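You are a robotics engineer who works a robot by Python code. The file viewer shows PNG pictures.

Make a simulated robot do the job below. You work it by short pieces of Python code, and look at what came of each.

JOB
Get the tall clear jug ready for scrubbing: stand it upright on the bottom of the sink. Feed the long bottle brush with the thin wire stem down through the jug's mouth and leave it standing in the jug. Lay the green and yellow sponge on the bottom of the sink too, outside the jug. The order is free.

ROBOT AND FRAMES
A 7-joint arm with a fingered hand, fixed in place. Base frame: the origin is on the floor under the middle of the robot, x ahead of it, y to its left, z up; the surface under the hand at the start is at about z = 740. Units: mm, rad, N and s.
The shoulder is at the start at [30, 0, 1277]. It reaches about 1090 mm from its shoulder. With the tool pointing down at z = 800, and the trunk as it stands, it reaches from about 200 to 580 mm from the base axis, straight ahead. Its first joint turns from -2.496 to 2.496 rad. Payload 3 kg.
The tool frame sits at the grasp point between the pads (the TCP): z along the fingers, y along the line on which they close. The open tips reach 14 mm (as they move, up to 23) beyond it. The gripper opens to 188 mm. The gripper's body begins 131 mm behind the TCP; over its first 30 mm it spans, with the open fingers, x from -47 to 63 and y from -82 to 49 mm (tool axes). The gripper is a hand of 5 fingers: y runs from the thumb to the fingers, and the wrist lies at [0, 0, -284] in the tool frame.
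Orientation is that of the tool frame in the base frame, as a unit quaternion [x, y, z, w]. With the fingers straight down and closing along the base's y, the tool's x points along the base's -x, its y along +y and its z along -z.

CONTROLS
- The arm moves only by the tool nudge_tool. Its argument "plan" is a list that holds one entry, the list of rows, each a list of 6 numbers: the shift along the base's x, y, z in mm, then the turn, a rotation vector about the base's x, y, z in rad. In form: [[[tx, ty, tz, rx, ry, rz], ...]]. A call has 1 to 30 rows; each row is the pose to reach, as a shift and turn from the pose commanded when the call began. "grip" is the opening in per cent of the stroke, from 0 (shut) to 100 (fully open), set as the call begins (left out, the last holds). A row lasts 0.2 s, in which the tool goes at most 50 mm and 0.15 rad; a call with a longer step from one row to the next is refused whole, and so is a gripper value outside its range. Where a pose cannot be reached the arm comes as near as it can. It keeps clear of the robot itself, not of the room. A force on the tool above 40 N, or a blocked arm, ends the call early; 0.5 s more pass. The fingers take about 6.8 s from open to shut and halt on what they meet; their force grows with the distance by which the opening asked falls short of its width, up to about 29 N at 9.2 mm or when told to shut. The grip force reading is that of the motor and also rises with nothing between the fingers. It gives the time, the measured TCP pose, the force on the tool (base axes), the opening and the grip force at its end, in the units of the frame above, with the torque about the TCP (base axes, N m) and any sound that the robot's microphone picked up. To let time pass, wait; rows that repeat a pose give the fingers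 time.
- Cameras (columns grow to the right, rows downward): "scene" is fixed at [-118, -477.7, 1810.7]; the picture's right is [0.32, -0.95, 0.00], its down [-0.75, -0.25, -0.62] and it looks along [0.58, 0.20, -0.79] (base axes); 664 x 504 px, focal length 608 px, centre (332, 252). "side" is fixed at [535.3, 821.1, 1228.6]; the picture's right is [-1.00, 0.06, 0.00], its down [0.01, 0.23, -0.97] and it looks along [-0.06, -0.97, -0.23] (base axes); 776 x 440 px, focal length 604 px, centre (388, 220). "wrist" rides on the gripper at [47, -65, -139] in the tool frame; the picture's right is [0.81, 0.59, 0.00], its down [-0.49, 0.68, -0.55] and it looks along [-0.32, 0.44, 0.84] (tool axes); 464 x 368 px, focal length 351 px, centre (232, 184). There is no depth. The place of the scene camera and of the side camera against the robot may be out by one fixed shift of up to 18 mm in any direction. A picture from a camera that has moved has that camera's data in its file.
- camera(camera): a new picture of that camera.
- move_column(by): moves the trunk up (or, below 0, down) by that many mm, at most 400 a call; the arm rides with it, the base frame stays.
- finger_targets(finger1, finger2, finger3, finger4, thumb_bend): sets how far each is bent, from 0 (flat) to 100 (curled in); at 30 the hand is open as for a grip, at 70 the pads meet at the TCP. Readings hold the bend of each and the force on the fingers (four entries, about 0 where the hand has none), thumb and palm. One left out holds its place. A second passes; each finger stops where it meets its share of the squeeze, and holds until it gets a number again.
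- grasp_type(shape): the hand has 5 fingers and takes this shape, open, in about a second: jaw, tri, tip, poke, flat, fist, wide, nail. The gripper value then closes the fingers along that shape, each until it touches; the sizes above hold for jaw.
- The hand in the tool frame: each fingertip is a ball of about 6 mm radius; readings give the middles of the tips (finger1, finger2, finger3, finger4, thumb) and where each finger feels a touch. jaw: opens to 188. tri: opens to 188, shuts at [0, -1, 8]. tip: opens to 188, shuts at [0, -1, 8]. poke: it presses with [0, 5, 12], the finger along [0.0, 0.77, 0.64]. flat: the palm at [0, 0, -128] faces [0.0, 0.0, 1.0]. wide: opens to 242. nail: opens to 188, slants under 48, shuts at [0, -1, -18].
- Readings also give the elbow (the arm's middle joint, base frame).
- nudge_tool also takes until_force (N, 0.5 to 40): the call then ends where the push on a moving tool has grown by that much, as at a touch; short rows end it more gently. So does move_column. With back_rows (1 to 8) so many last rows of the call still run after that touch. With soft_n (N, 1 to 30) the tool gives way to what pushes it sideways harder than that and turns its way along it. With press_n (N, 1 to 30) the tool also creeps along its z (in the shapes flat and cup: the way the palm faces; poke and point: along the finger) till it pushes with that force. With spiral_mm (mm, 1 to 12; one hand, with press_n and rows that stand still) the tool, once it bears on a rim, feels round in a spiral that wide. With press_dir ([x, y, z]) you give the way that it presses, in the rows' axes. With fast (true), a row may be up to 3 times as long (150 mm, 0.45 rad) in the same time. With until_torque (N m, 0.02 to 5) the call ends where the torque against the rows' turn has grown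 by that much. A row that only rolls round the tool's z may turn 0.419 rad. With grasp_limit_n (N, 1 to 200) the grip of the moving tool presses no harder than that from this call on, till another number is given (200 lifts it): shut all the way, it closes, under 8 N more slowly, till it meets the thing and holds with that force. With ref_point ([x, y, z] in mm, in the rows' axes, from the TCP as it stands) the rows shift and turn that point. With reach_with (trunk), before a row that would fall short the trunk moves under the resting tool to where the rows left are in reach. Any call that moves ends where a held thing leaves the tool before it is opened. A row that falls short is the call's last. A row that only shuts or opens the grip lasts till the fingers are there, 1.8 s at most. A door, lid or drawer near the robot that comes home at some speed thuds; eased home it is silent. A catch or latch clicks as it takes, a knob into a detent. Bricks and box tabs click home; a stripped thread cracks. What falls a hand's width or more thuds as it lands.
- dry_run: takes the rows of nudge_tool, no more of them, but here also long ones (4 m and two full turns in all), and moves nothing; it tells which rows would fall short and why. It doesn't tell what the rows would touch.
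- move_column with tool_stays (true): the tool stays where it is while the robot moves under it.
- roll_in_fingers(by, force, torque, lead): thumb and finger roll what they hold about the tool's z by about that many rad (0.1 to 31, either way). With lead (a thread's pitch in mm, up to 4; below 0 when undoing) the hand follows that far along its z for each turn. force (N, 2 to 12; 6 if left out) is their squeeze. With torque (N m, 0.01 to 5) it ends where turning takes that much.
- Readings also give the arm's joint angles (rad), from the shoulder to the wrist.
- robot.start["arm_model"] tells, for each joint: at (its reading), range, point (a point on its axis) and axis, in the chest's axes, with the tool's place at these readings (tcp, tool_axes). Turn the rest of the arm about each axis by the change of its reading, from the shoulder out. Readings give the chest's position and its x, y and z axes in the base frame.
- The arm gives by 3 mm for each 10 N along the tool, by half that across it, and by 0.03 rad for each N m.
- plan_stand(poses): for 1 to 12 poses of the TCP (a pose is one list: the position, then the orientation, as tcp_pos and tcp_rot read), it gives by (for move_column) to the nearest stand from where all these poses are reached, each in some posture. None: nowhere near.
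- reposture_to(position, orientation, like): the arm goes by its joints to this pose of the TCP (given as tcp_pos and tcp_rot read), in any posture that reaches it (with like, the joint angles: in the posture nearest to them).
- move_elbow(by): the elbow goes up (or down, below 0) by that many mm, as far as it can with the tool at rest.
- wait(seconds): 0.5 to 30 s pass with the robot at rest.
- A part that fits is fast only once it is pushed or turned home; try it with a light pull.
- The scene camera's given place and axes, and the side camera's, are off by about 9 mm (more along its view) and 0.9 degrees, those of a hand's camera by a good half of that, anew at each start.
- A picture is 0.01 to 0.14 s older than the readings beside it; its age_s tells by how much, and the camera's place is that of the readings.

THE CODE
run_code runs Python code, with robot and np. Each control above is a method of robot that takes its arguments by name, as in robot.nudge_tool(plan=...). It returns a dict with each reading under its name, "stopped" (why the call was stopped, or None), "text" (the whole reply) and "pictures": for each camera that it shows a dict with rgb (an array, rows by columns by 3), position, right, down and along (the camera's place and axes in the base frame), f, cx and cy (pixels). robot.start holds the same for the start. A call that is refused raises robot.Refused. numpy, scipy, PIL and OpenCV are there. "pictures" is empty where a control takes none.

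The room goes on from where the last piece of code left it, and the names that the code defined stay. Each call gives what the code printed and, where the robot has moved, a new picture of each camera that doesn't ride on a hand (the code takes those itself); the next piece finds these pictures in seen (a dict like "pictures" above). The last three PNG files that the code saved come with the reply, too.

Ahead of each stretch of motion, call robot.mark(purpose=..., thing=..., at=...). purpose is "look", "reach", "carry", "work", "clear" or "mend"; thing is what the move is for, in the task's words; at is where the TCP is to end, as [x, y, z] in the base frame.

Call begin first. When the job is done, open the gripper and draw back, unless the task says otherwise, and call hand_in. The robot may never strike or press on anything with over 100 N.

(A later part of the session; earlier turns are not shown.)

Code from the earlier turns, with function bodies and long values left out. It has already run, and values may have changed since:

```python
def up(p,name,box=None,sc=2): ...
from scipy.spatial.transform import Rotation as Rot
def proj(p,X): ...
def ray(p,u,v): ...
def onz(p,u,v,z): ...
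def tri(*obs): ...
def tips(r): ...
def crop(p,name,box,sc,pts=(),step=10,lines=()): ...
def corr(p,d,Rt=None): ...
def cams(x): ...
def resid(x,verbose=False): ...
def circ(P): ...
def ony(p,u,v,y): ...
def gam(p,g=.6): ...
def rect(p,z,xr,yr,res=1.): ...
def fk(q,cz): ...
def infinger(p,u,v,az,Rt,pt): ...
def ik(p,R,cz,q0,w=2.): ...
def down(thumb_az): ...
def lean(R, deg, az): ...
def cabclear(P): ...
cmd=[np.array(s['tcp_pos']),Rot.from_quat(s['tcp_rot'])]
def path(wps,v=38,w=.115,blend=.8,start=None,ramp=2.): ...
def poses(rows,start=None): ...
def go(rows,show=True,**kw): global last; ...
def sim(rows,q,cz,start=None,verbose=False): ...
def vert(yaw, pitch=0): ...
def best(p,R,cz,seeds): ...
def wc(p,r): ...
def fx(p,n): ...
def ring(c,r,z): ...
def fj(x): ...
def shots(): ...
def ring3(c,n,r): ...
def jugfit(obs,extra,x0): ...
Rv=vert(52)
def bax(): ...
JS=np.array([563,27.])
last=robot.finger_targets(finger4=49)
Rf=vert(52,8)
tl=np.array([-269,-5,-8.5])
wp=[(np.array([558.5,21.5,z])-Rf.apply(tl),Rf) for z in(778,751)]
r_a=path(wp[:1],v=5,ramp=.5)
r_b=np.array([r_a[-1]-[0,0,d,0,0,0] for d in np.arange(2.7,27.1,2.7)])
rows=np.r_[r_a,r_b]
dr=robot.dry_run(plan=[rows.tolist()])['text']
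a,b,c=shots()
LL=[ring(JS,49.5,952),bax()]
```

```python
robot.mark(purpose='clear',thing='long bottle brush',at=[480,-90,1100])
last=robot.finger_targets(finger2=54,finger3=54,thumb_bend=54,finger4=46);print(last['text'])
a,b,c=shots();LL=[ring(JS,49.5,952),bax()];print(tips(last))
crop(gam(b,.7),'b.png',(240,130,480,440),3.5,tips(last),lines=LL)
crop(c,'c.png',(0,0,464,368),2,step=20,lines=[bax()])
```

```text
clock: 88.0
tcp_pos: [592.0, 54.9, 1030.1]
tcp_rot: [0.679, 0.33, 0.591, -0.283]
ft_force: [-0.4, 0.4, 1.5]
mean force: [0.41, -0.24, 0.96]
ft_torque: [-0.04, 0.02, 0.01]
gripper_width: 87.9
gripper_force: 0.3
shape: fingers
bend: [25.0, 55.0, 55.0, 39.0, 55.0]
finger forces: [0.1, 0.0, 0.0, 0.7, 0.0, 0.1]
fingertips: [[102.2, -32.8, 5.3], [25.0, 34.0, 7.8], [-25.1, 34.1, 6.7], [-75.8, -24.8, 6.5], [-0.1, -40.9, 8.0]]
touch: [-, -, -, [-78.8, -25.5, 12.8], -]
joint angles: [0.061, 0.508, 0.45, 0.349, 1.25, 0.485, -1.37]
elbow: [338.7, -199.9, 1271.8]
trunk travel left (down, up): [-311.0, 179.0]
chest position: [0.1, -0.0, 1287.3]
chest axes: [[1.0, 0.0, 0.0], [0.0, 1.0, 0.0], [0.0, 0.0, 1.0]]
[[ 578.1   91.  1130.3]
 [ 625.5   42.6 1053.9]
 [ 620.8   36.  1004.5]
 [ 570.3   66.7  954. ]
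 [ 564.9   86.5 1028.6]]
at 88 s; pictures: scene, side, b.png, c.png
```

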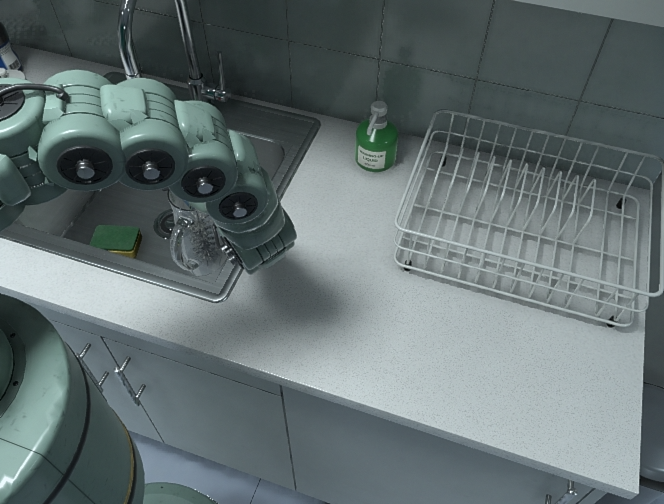

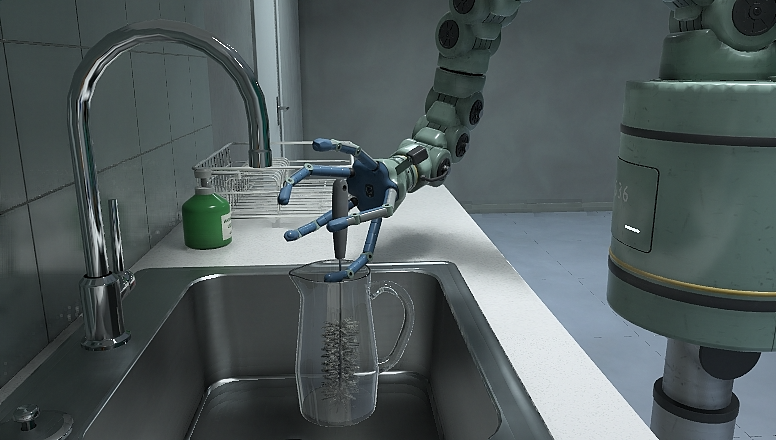

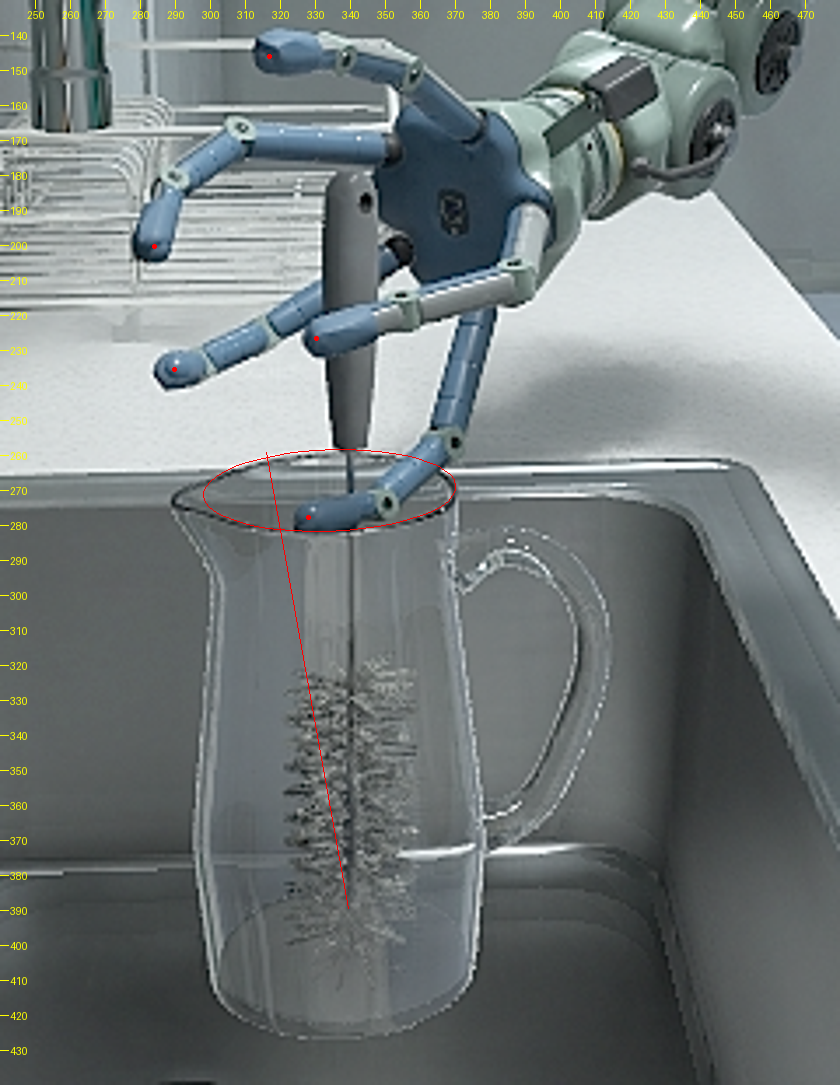

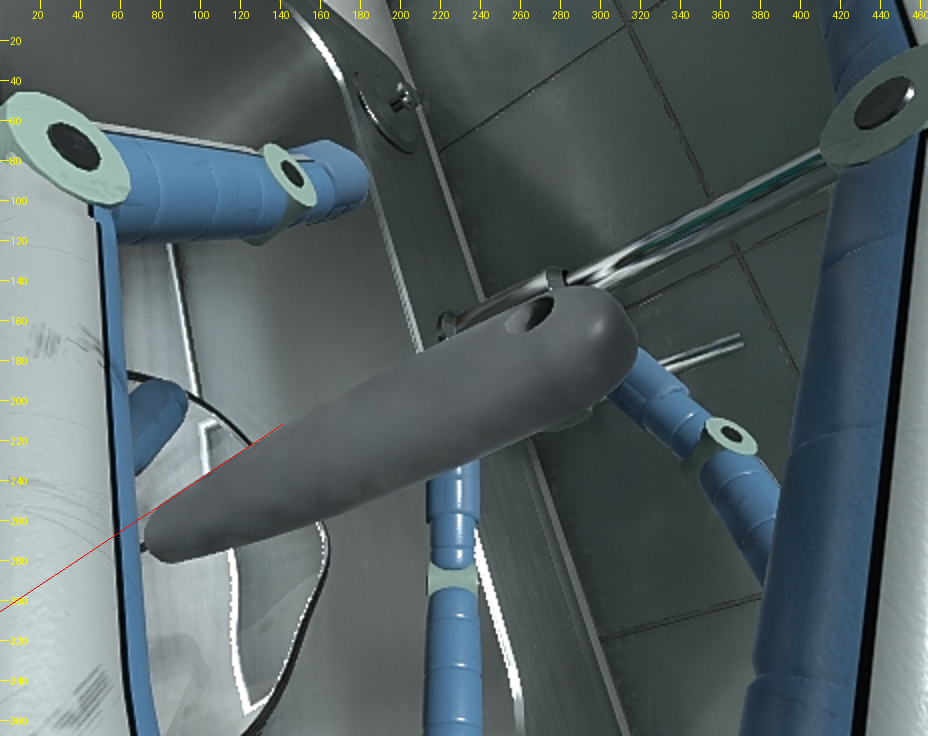

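```python
a,b,c=shots()
Rl=Rot.from_quat(last['tcp_rot']);pl=np.array(last['tcp_pos'])
for o_ in[((b,340,258.5),(c,79,271)),((b,340,187),(c,287,174))]:
    X,e=tri(*o_);print(X,e,Rl.inv().apply(X-pl))
crop(c,'c.png',(0,0,464,368),2,step=20)
u_=np.array([np.cos(np.radians(52)),np.sin(np.radians(52)),0]);t_=np.array([-u_[1],u_[0],0])
cmd[:]=[pl,Rl]
rows=path([(pl+[0,0,22]-6*u_,Rl),(pl+[0,0,40]-110*u_,Rl),(pl+[0,0,70]-150*u_,Rl)],v=22,ramp=2,blend=.4)
print(rows[:,:3]);sim(rows,np.array(last['joint angles']),1287);print(robot.dry_run(plan=[rows.tolist()])['text'])
```

```text
[553.5  25.1 966. ] [array([1.1, 0.7]), array([ 4.5, -0.2])] [-70.1 -12.  -37.9]
[ 552.9   24.8 1068. ] [array([-0.3, -0.7]), array([-3.2,  0.5])] [ 30.9 -11.6 -52.8]
[[  -0.8   -1.1    4.7]
 [  -4.2   -5.4   17.4]
 [ -13.9  -17.8   24.8]
 [ -25.9  -33.2   28.2]
 [ -37.9  -48.6   31.6]
 [ -50.   -64.    35. ]
 [ -61.9  -79.3   38.7]
 [ -72.8  -93.1   46.4]
 [ -82.6 -105.7   58.1]
 [ -89.9 -115.1   67. ]
 [ -92.3 -118.2   70. ]]
11 rows q [0.49, 0.42, 0.48, 0.38, 0.74, 0.47, -1.24] err 0.0 cab [225. 247. 270. 298.]
every row is in reach
fingertips at the last pose, as now bent (base frame): [[485.0, -28.0, 1201.0], [533.0, -75.0, 1124.0], [528.0, -81.0, 1075.0], [476.0, -52.0, 1025.0], [471.0, -32.0, 1100.0]]
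at 88 s; pictures: scene, side, c.png
```

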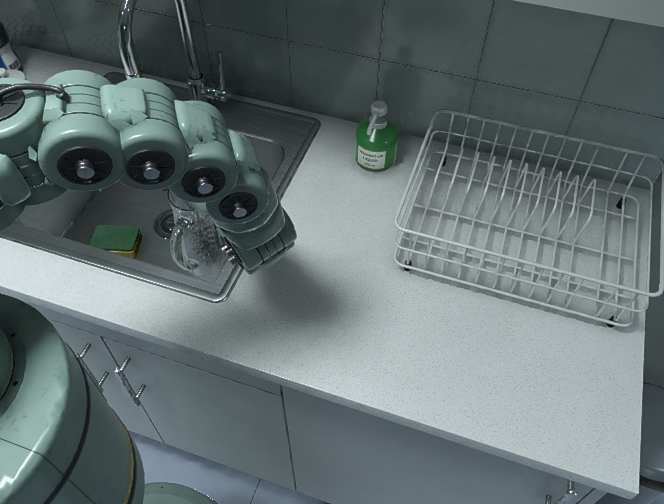

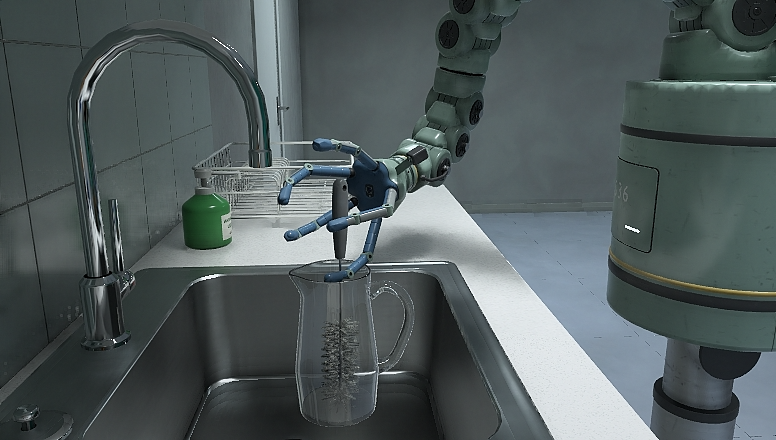

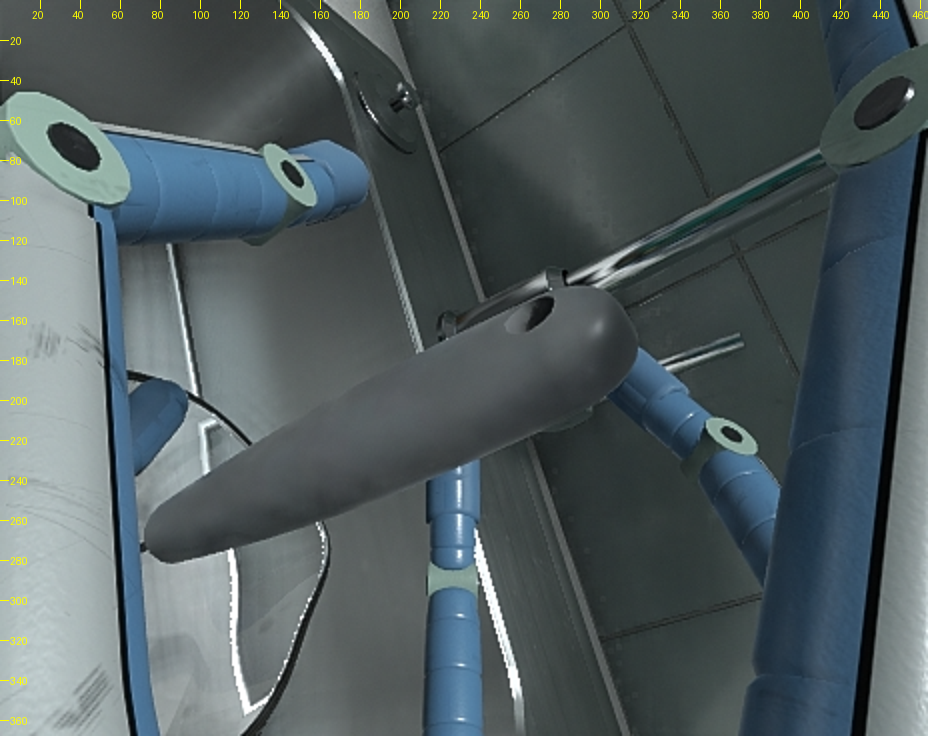

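```python
robot.mark(purpose='clear',thing='long bottle brush',at=[470,-170,1160])
rows=path([(pl+[0,0,8]-4*u_+5*t_,Rl),(pl+[0,0,20]-12*u_+16*t_,Rl),(pl+[0,0,35]-95*u_+16*t_,Rl),(pl+[0,0,70]-140*u_+14*t_,Rl)],v=16,ramp=2,blend=.3)
go(rows)
if not last['stopped'] and max(last['finger forces'])<.6:
    rows=path([([470,-170,1160],vert(45,25))],v=24,w=.06);dr=robot.dry_run(plan=[rows.tolist()])['text'];print(dr);sim(rows,np.array(last['joint angles']),1287)
    if dr.startswith('every'): go(rows,grip=100)
a,b,c=shots();LL=[ring(JS,49.5,952),ring(JS,55,743)]
crop(gam(b,.7),'b.png',(240,130,480,440),3.5,lines=LL)
crop(gam(a,.7),'a.png',(60,70,300,290),4.5,lines=LL)
crop(c,'c.png',(0,0,464,368),2,step=20)
```

```text
clock: 91.3
tcp_pos: [493.8, -45.4, 1100.4]
tcp_rot: [0.679, 0.331, 0.59, -0.285]
ft_force: [0.4, -0.5, 0.3]
ft_torque: [0.02, 0.05, 0.04]
gripper_width: 87.7
gripper_force: 0.1
shape: fingers
bend: [25.0, 54.0, 54.0, 37.0, 54.0]
finger forces: [0.1, 0.1, 0.1, 0.1, 0.0, 0.0]
fingertips: [[102.2, -32.8, 5.3], [26.3, 34.8, 7.5], [-25.4, 34.7, 6.8], [-78.6, -26.1, 2.7], [0.2, -42.6, 6.4]]
joint angles: [0.487, 0.415, 0.497, 0.401, 0.707, 0.452, -1.274]
elbow: [221.3, -305.7, 1337.5]
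joints allow a turn about the tool's z of: [4.363, -1.745]
trunk travel left (down, up): [-311.0, 179.0]
chest position: [-0.0, -0.0, 1287.3]
chest axes: [[1.0, 0.0, 0.0001], [0.0, 1.0, 0.0], [-0.0001, 0.0, 1.0]]
every row is in reach
fingertips at the last pose, as now bent (base frame): [[480.0, -113.0, 1251.0], [507.0, -181.0, 1180.0], [491.0, -197.0, 1135.0], [429.0, -173.0, 1088.0], [443.0, -135.0, 1158.0]]
8 rows q [0.81, 0.29, 0.35, 0.42, 0.59, 0.39, -0.88] err 0.0 cab [267. 270. 273. 278.]
clock: 93.6
tcp_pos: [468.6, -170.7, 1159.6]
tcp_rot: [0.777, 0.324, 0.496, -0.21]
ft_force: [-0.4, 0.2, -0.4]
ft_torque: [0.01, 0.0, -0.01]
gripper_width: 186.8
gripper_force: 0.1
shape: tri
bend: [0.0, 30.0, 30.0, 0.0, 30.0]
finger forces: [0.0, 0.0, 0.0, 0.0, 0.1, 0.0]
fingertips: [[137.1, -45.7, -17.8], [59.2, 81.0, 7.4], [-58.9, 81.0, 7.8], [-138.5, -44.8, -18.9], [0.2, -99.9, 7.5]]
joint angles: [0.792, 0.29, 0.37, 0.414, 0.55, 0.394, -0.867]
elbow: [156.8, -326.7, 1456.8]
joints allow a turn about the tool's z of: [4.014, -2.269]
trunk travel left (down, up): [-311.0, 179.0]
chest position: [0.1, -0.0, 1287.3]
chest axes: [[1.0, 0.0, 0.0], [0.0, 1.0, 0.0], [0.0, 0.0, 1.0]]
at 94 s; pictures: scene, side, b.png, a.png, c.png
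```

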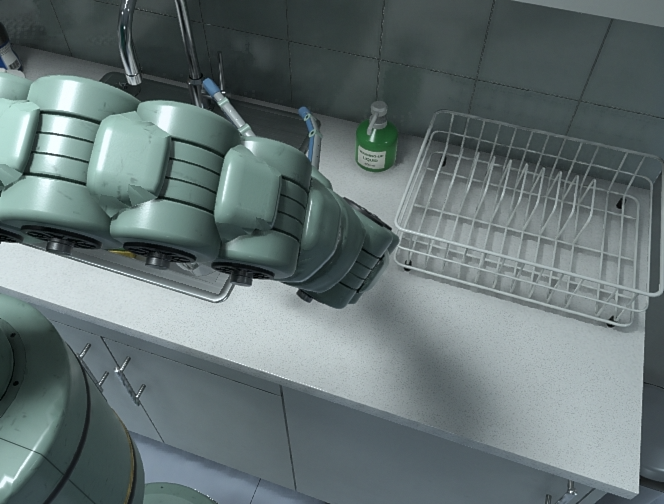

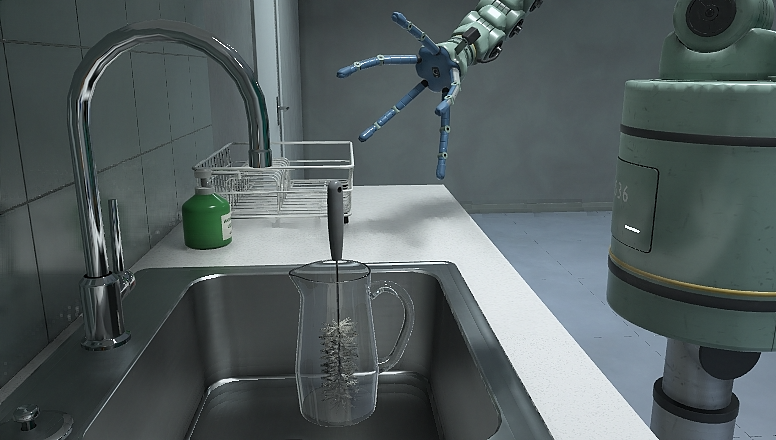

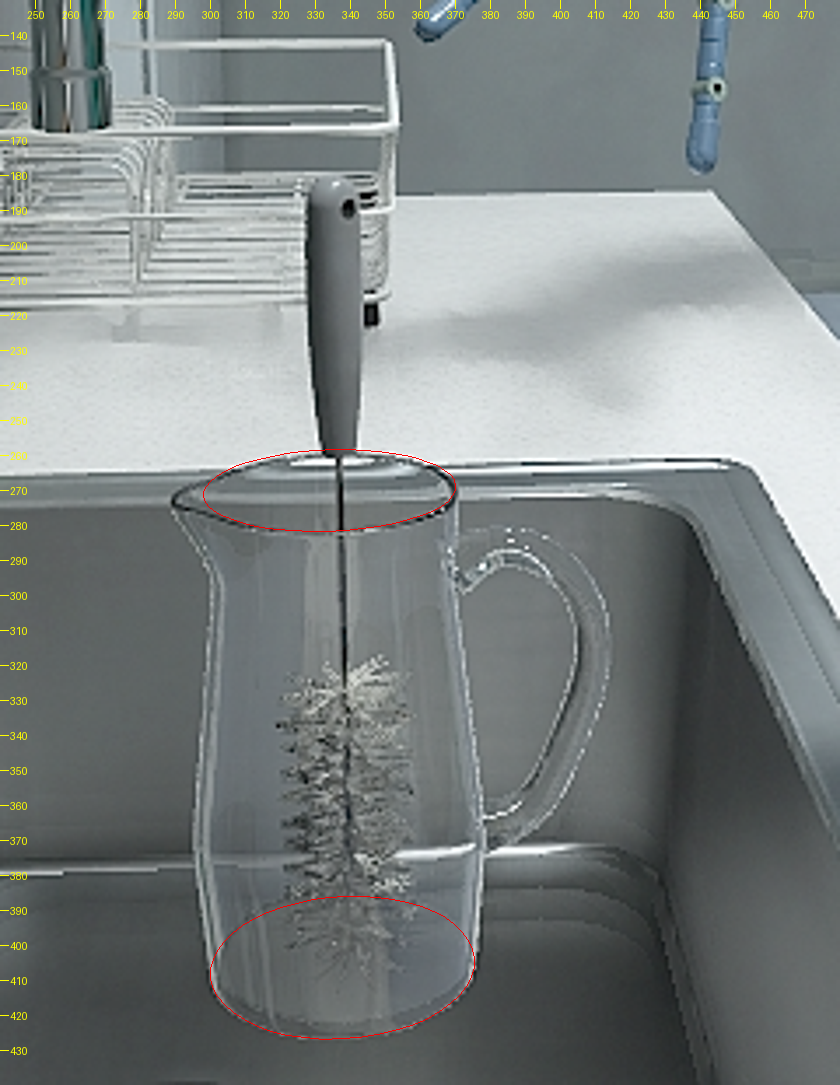

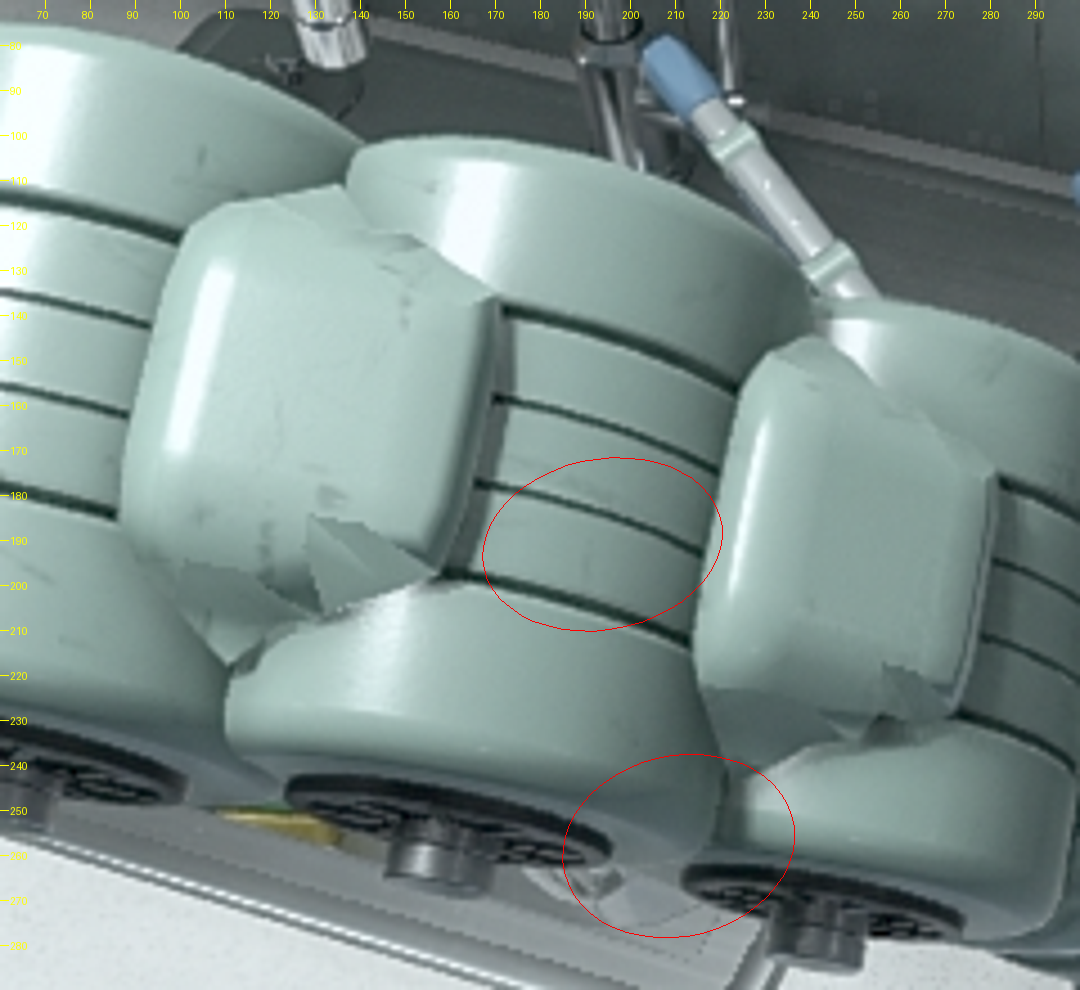

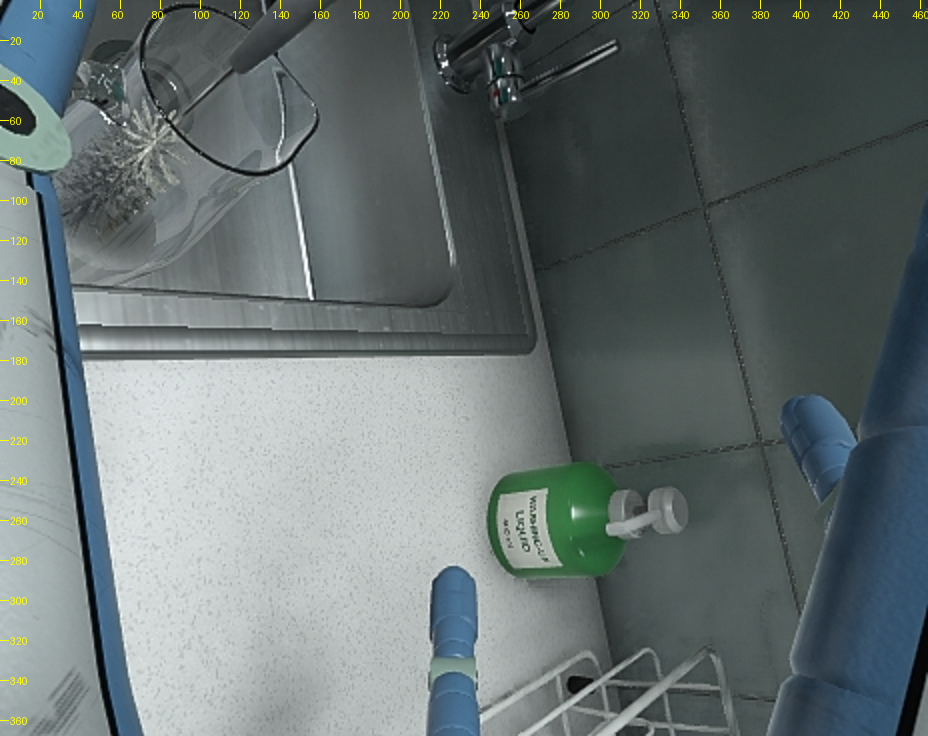

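```python
last=robot.wait(seconds=2);print(last['stopped'],[l for l in last['text'].split('\n') if 'sound' in l or 'heard' in l])
a,b,c=shots()
crop(gam(b,.7),'b.png',(240,130,480,440),3.5,lines=LL)
crop(c,'c.png',(0,0,232,184),4,step=20)
```

```text
None []
at 96 s; pictures: scene, side, b.png, c.png
```

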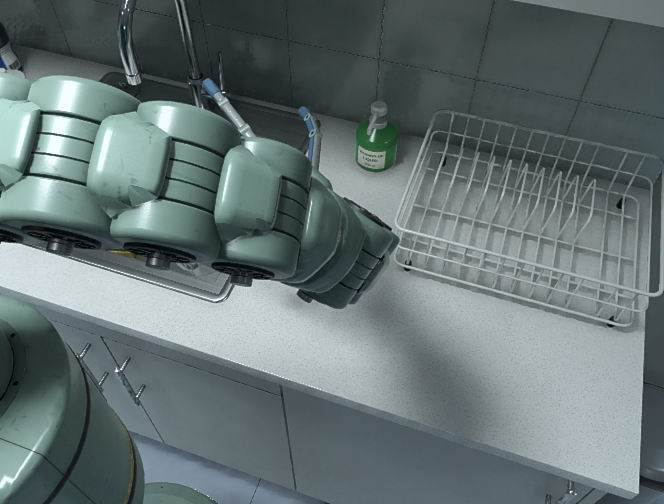

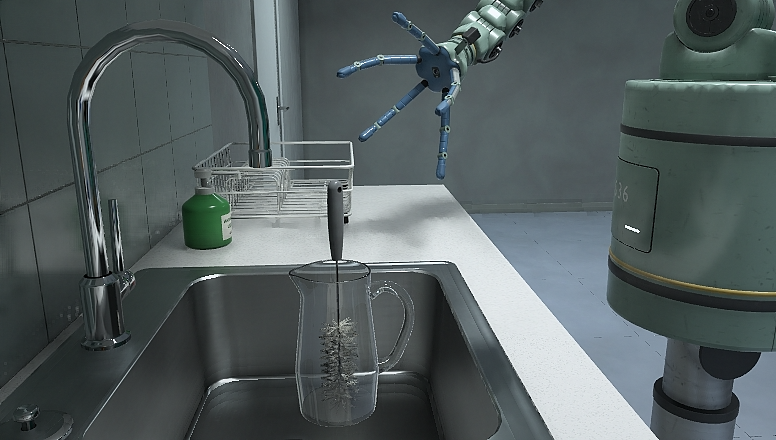

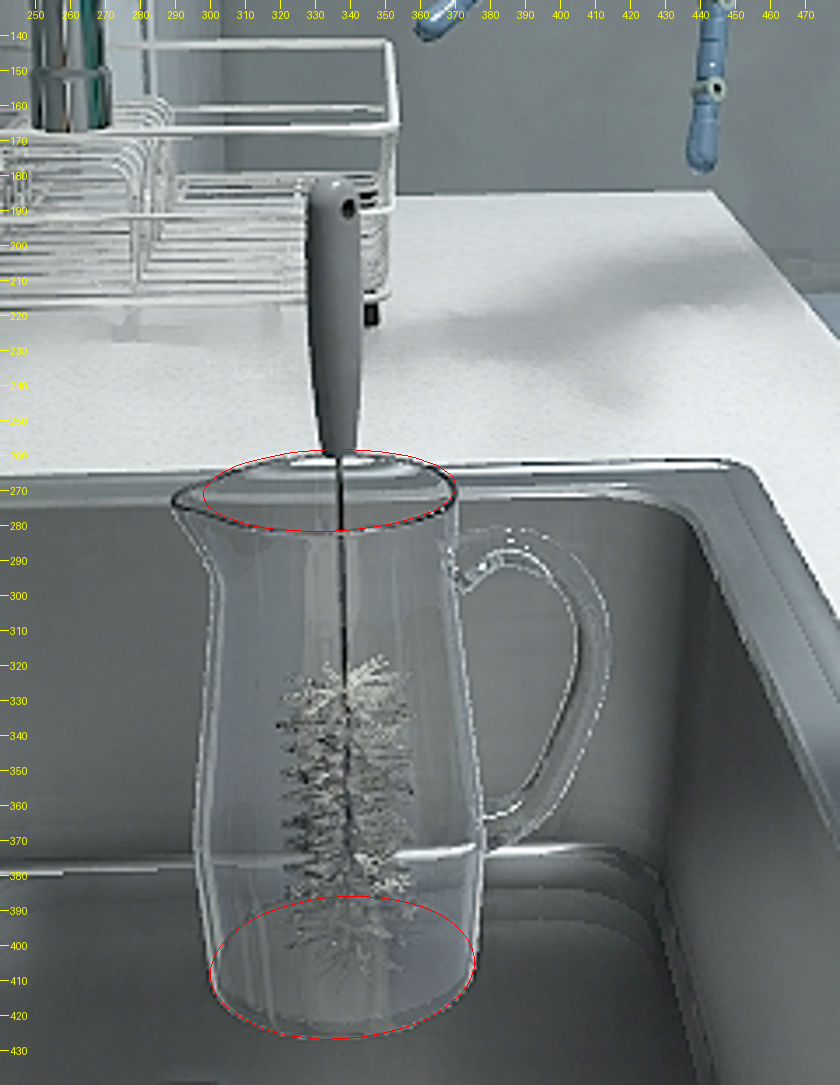

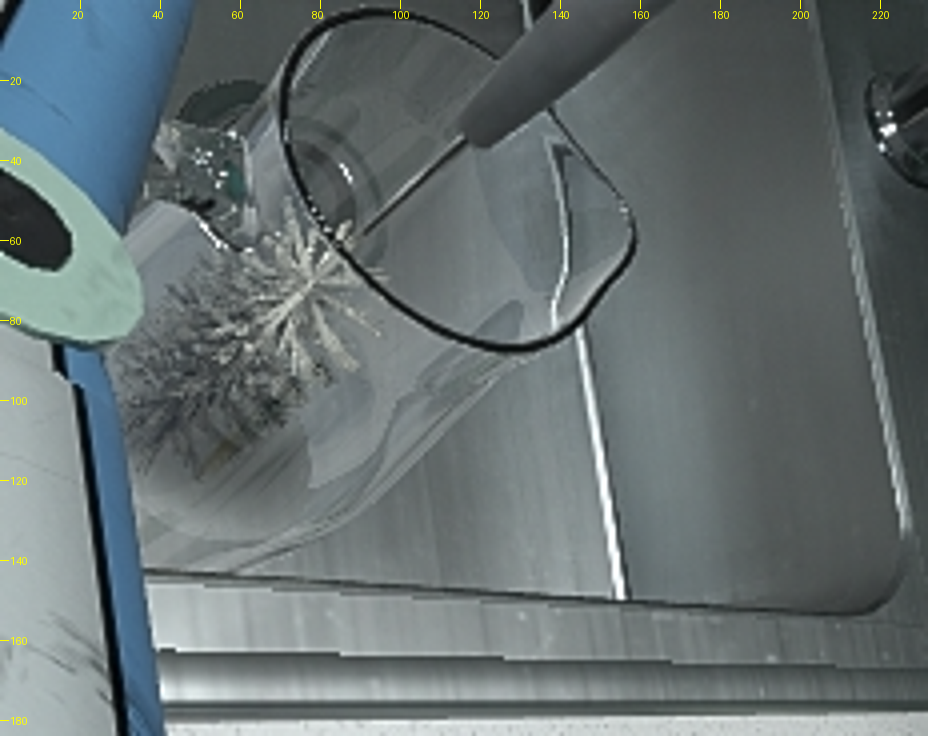

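Request:
hand_in()

```text
Handed in.
```

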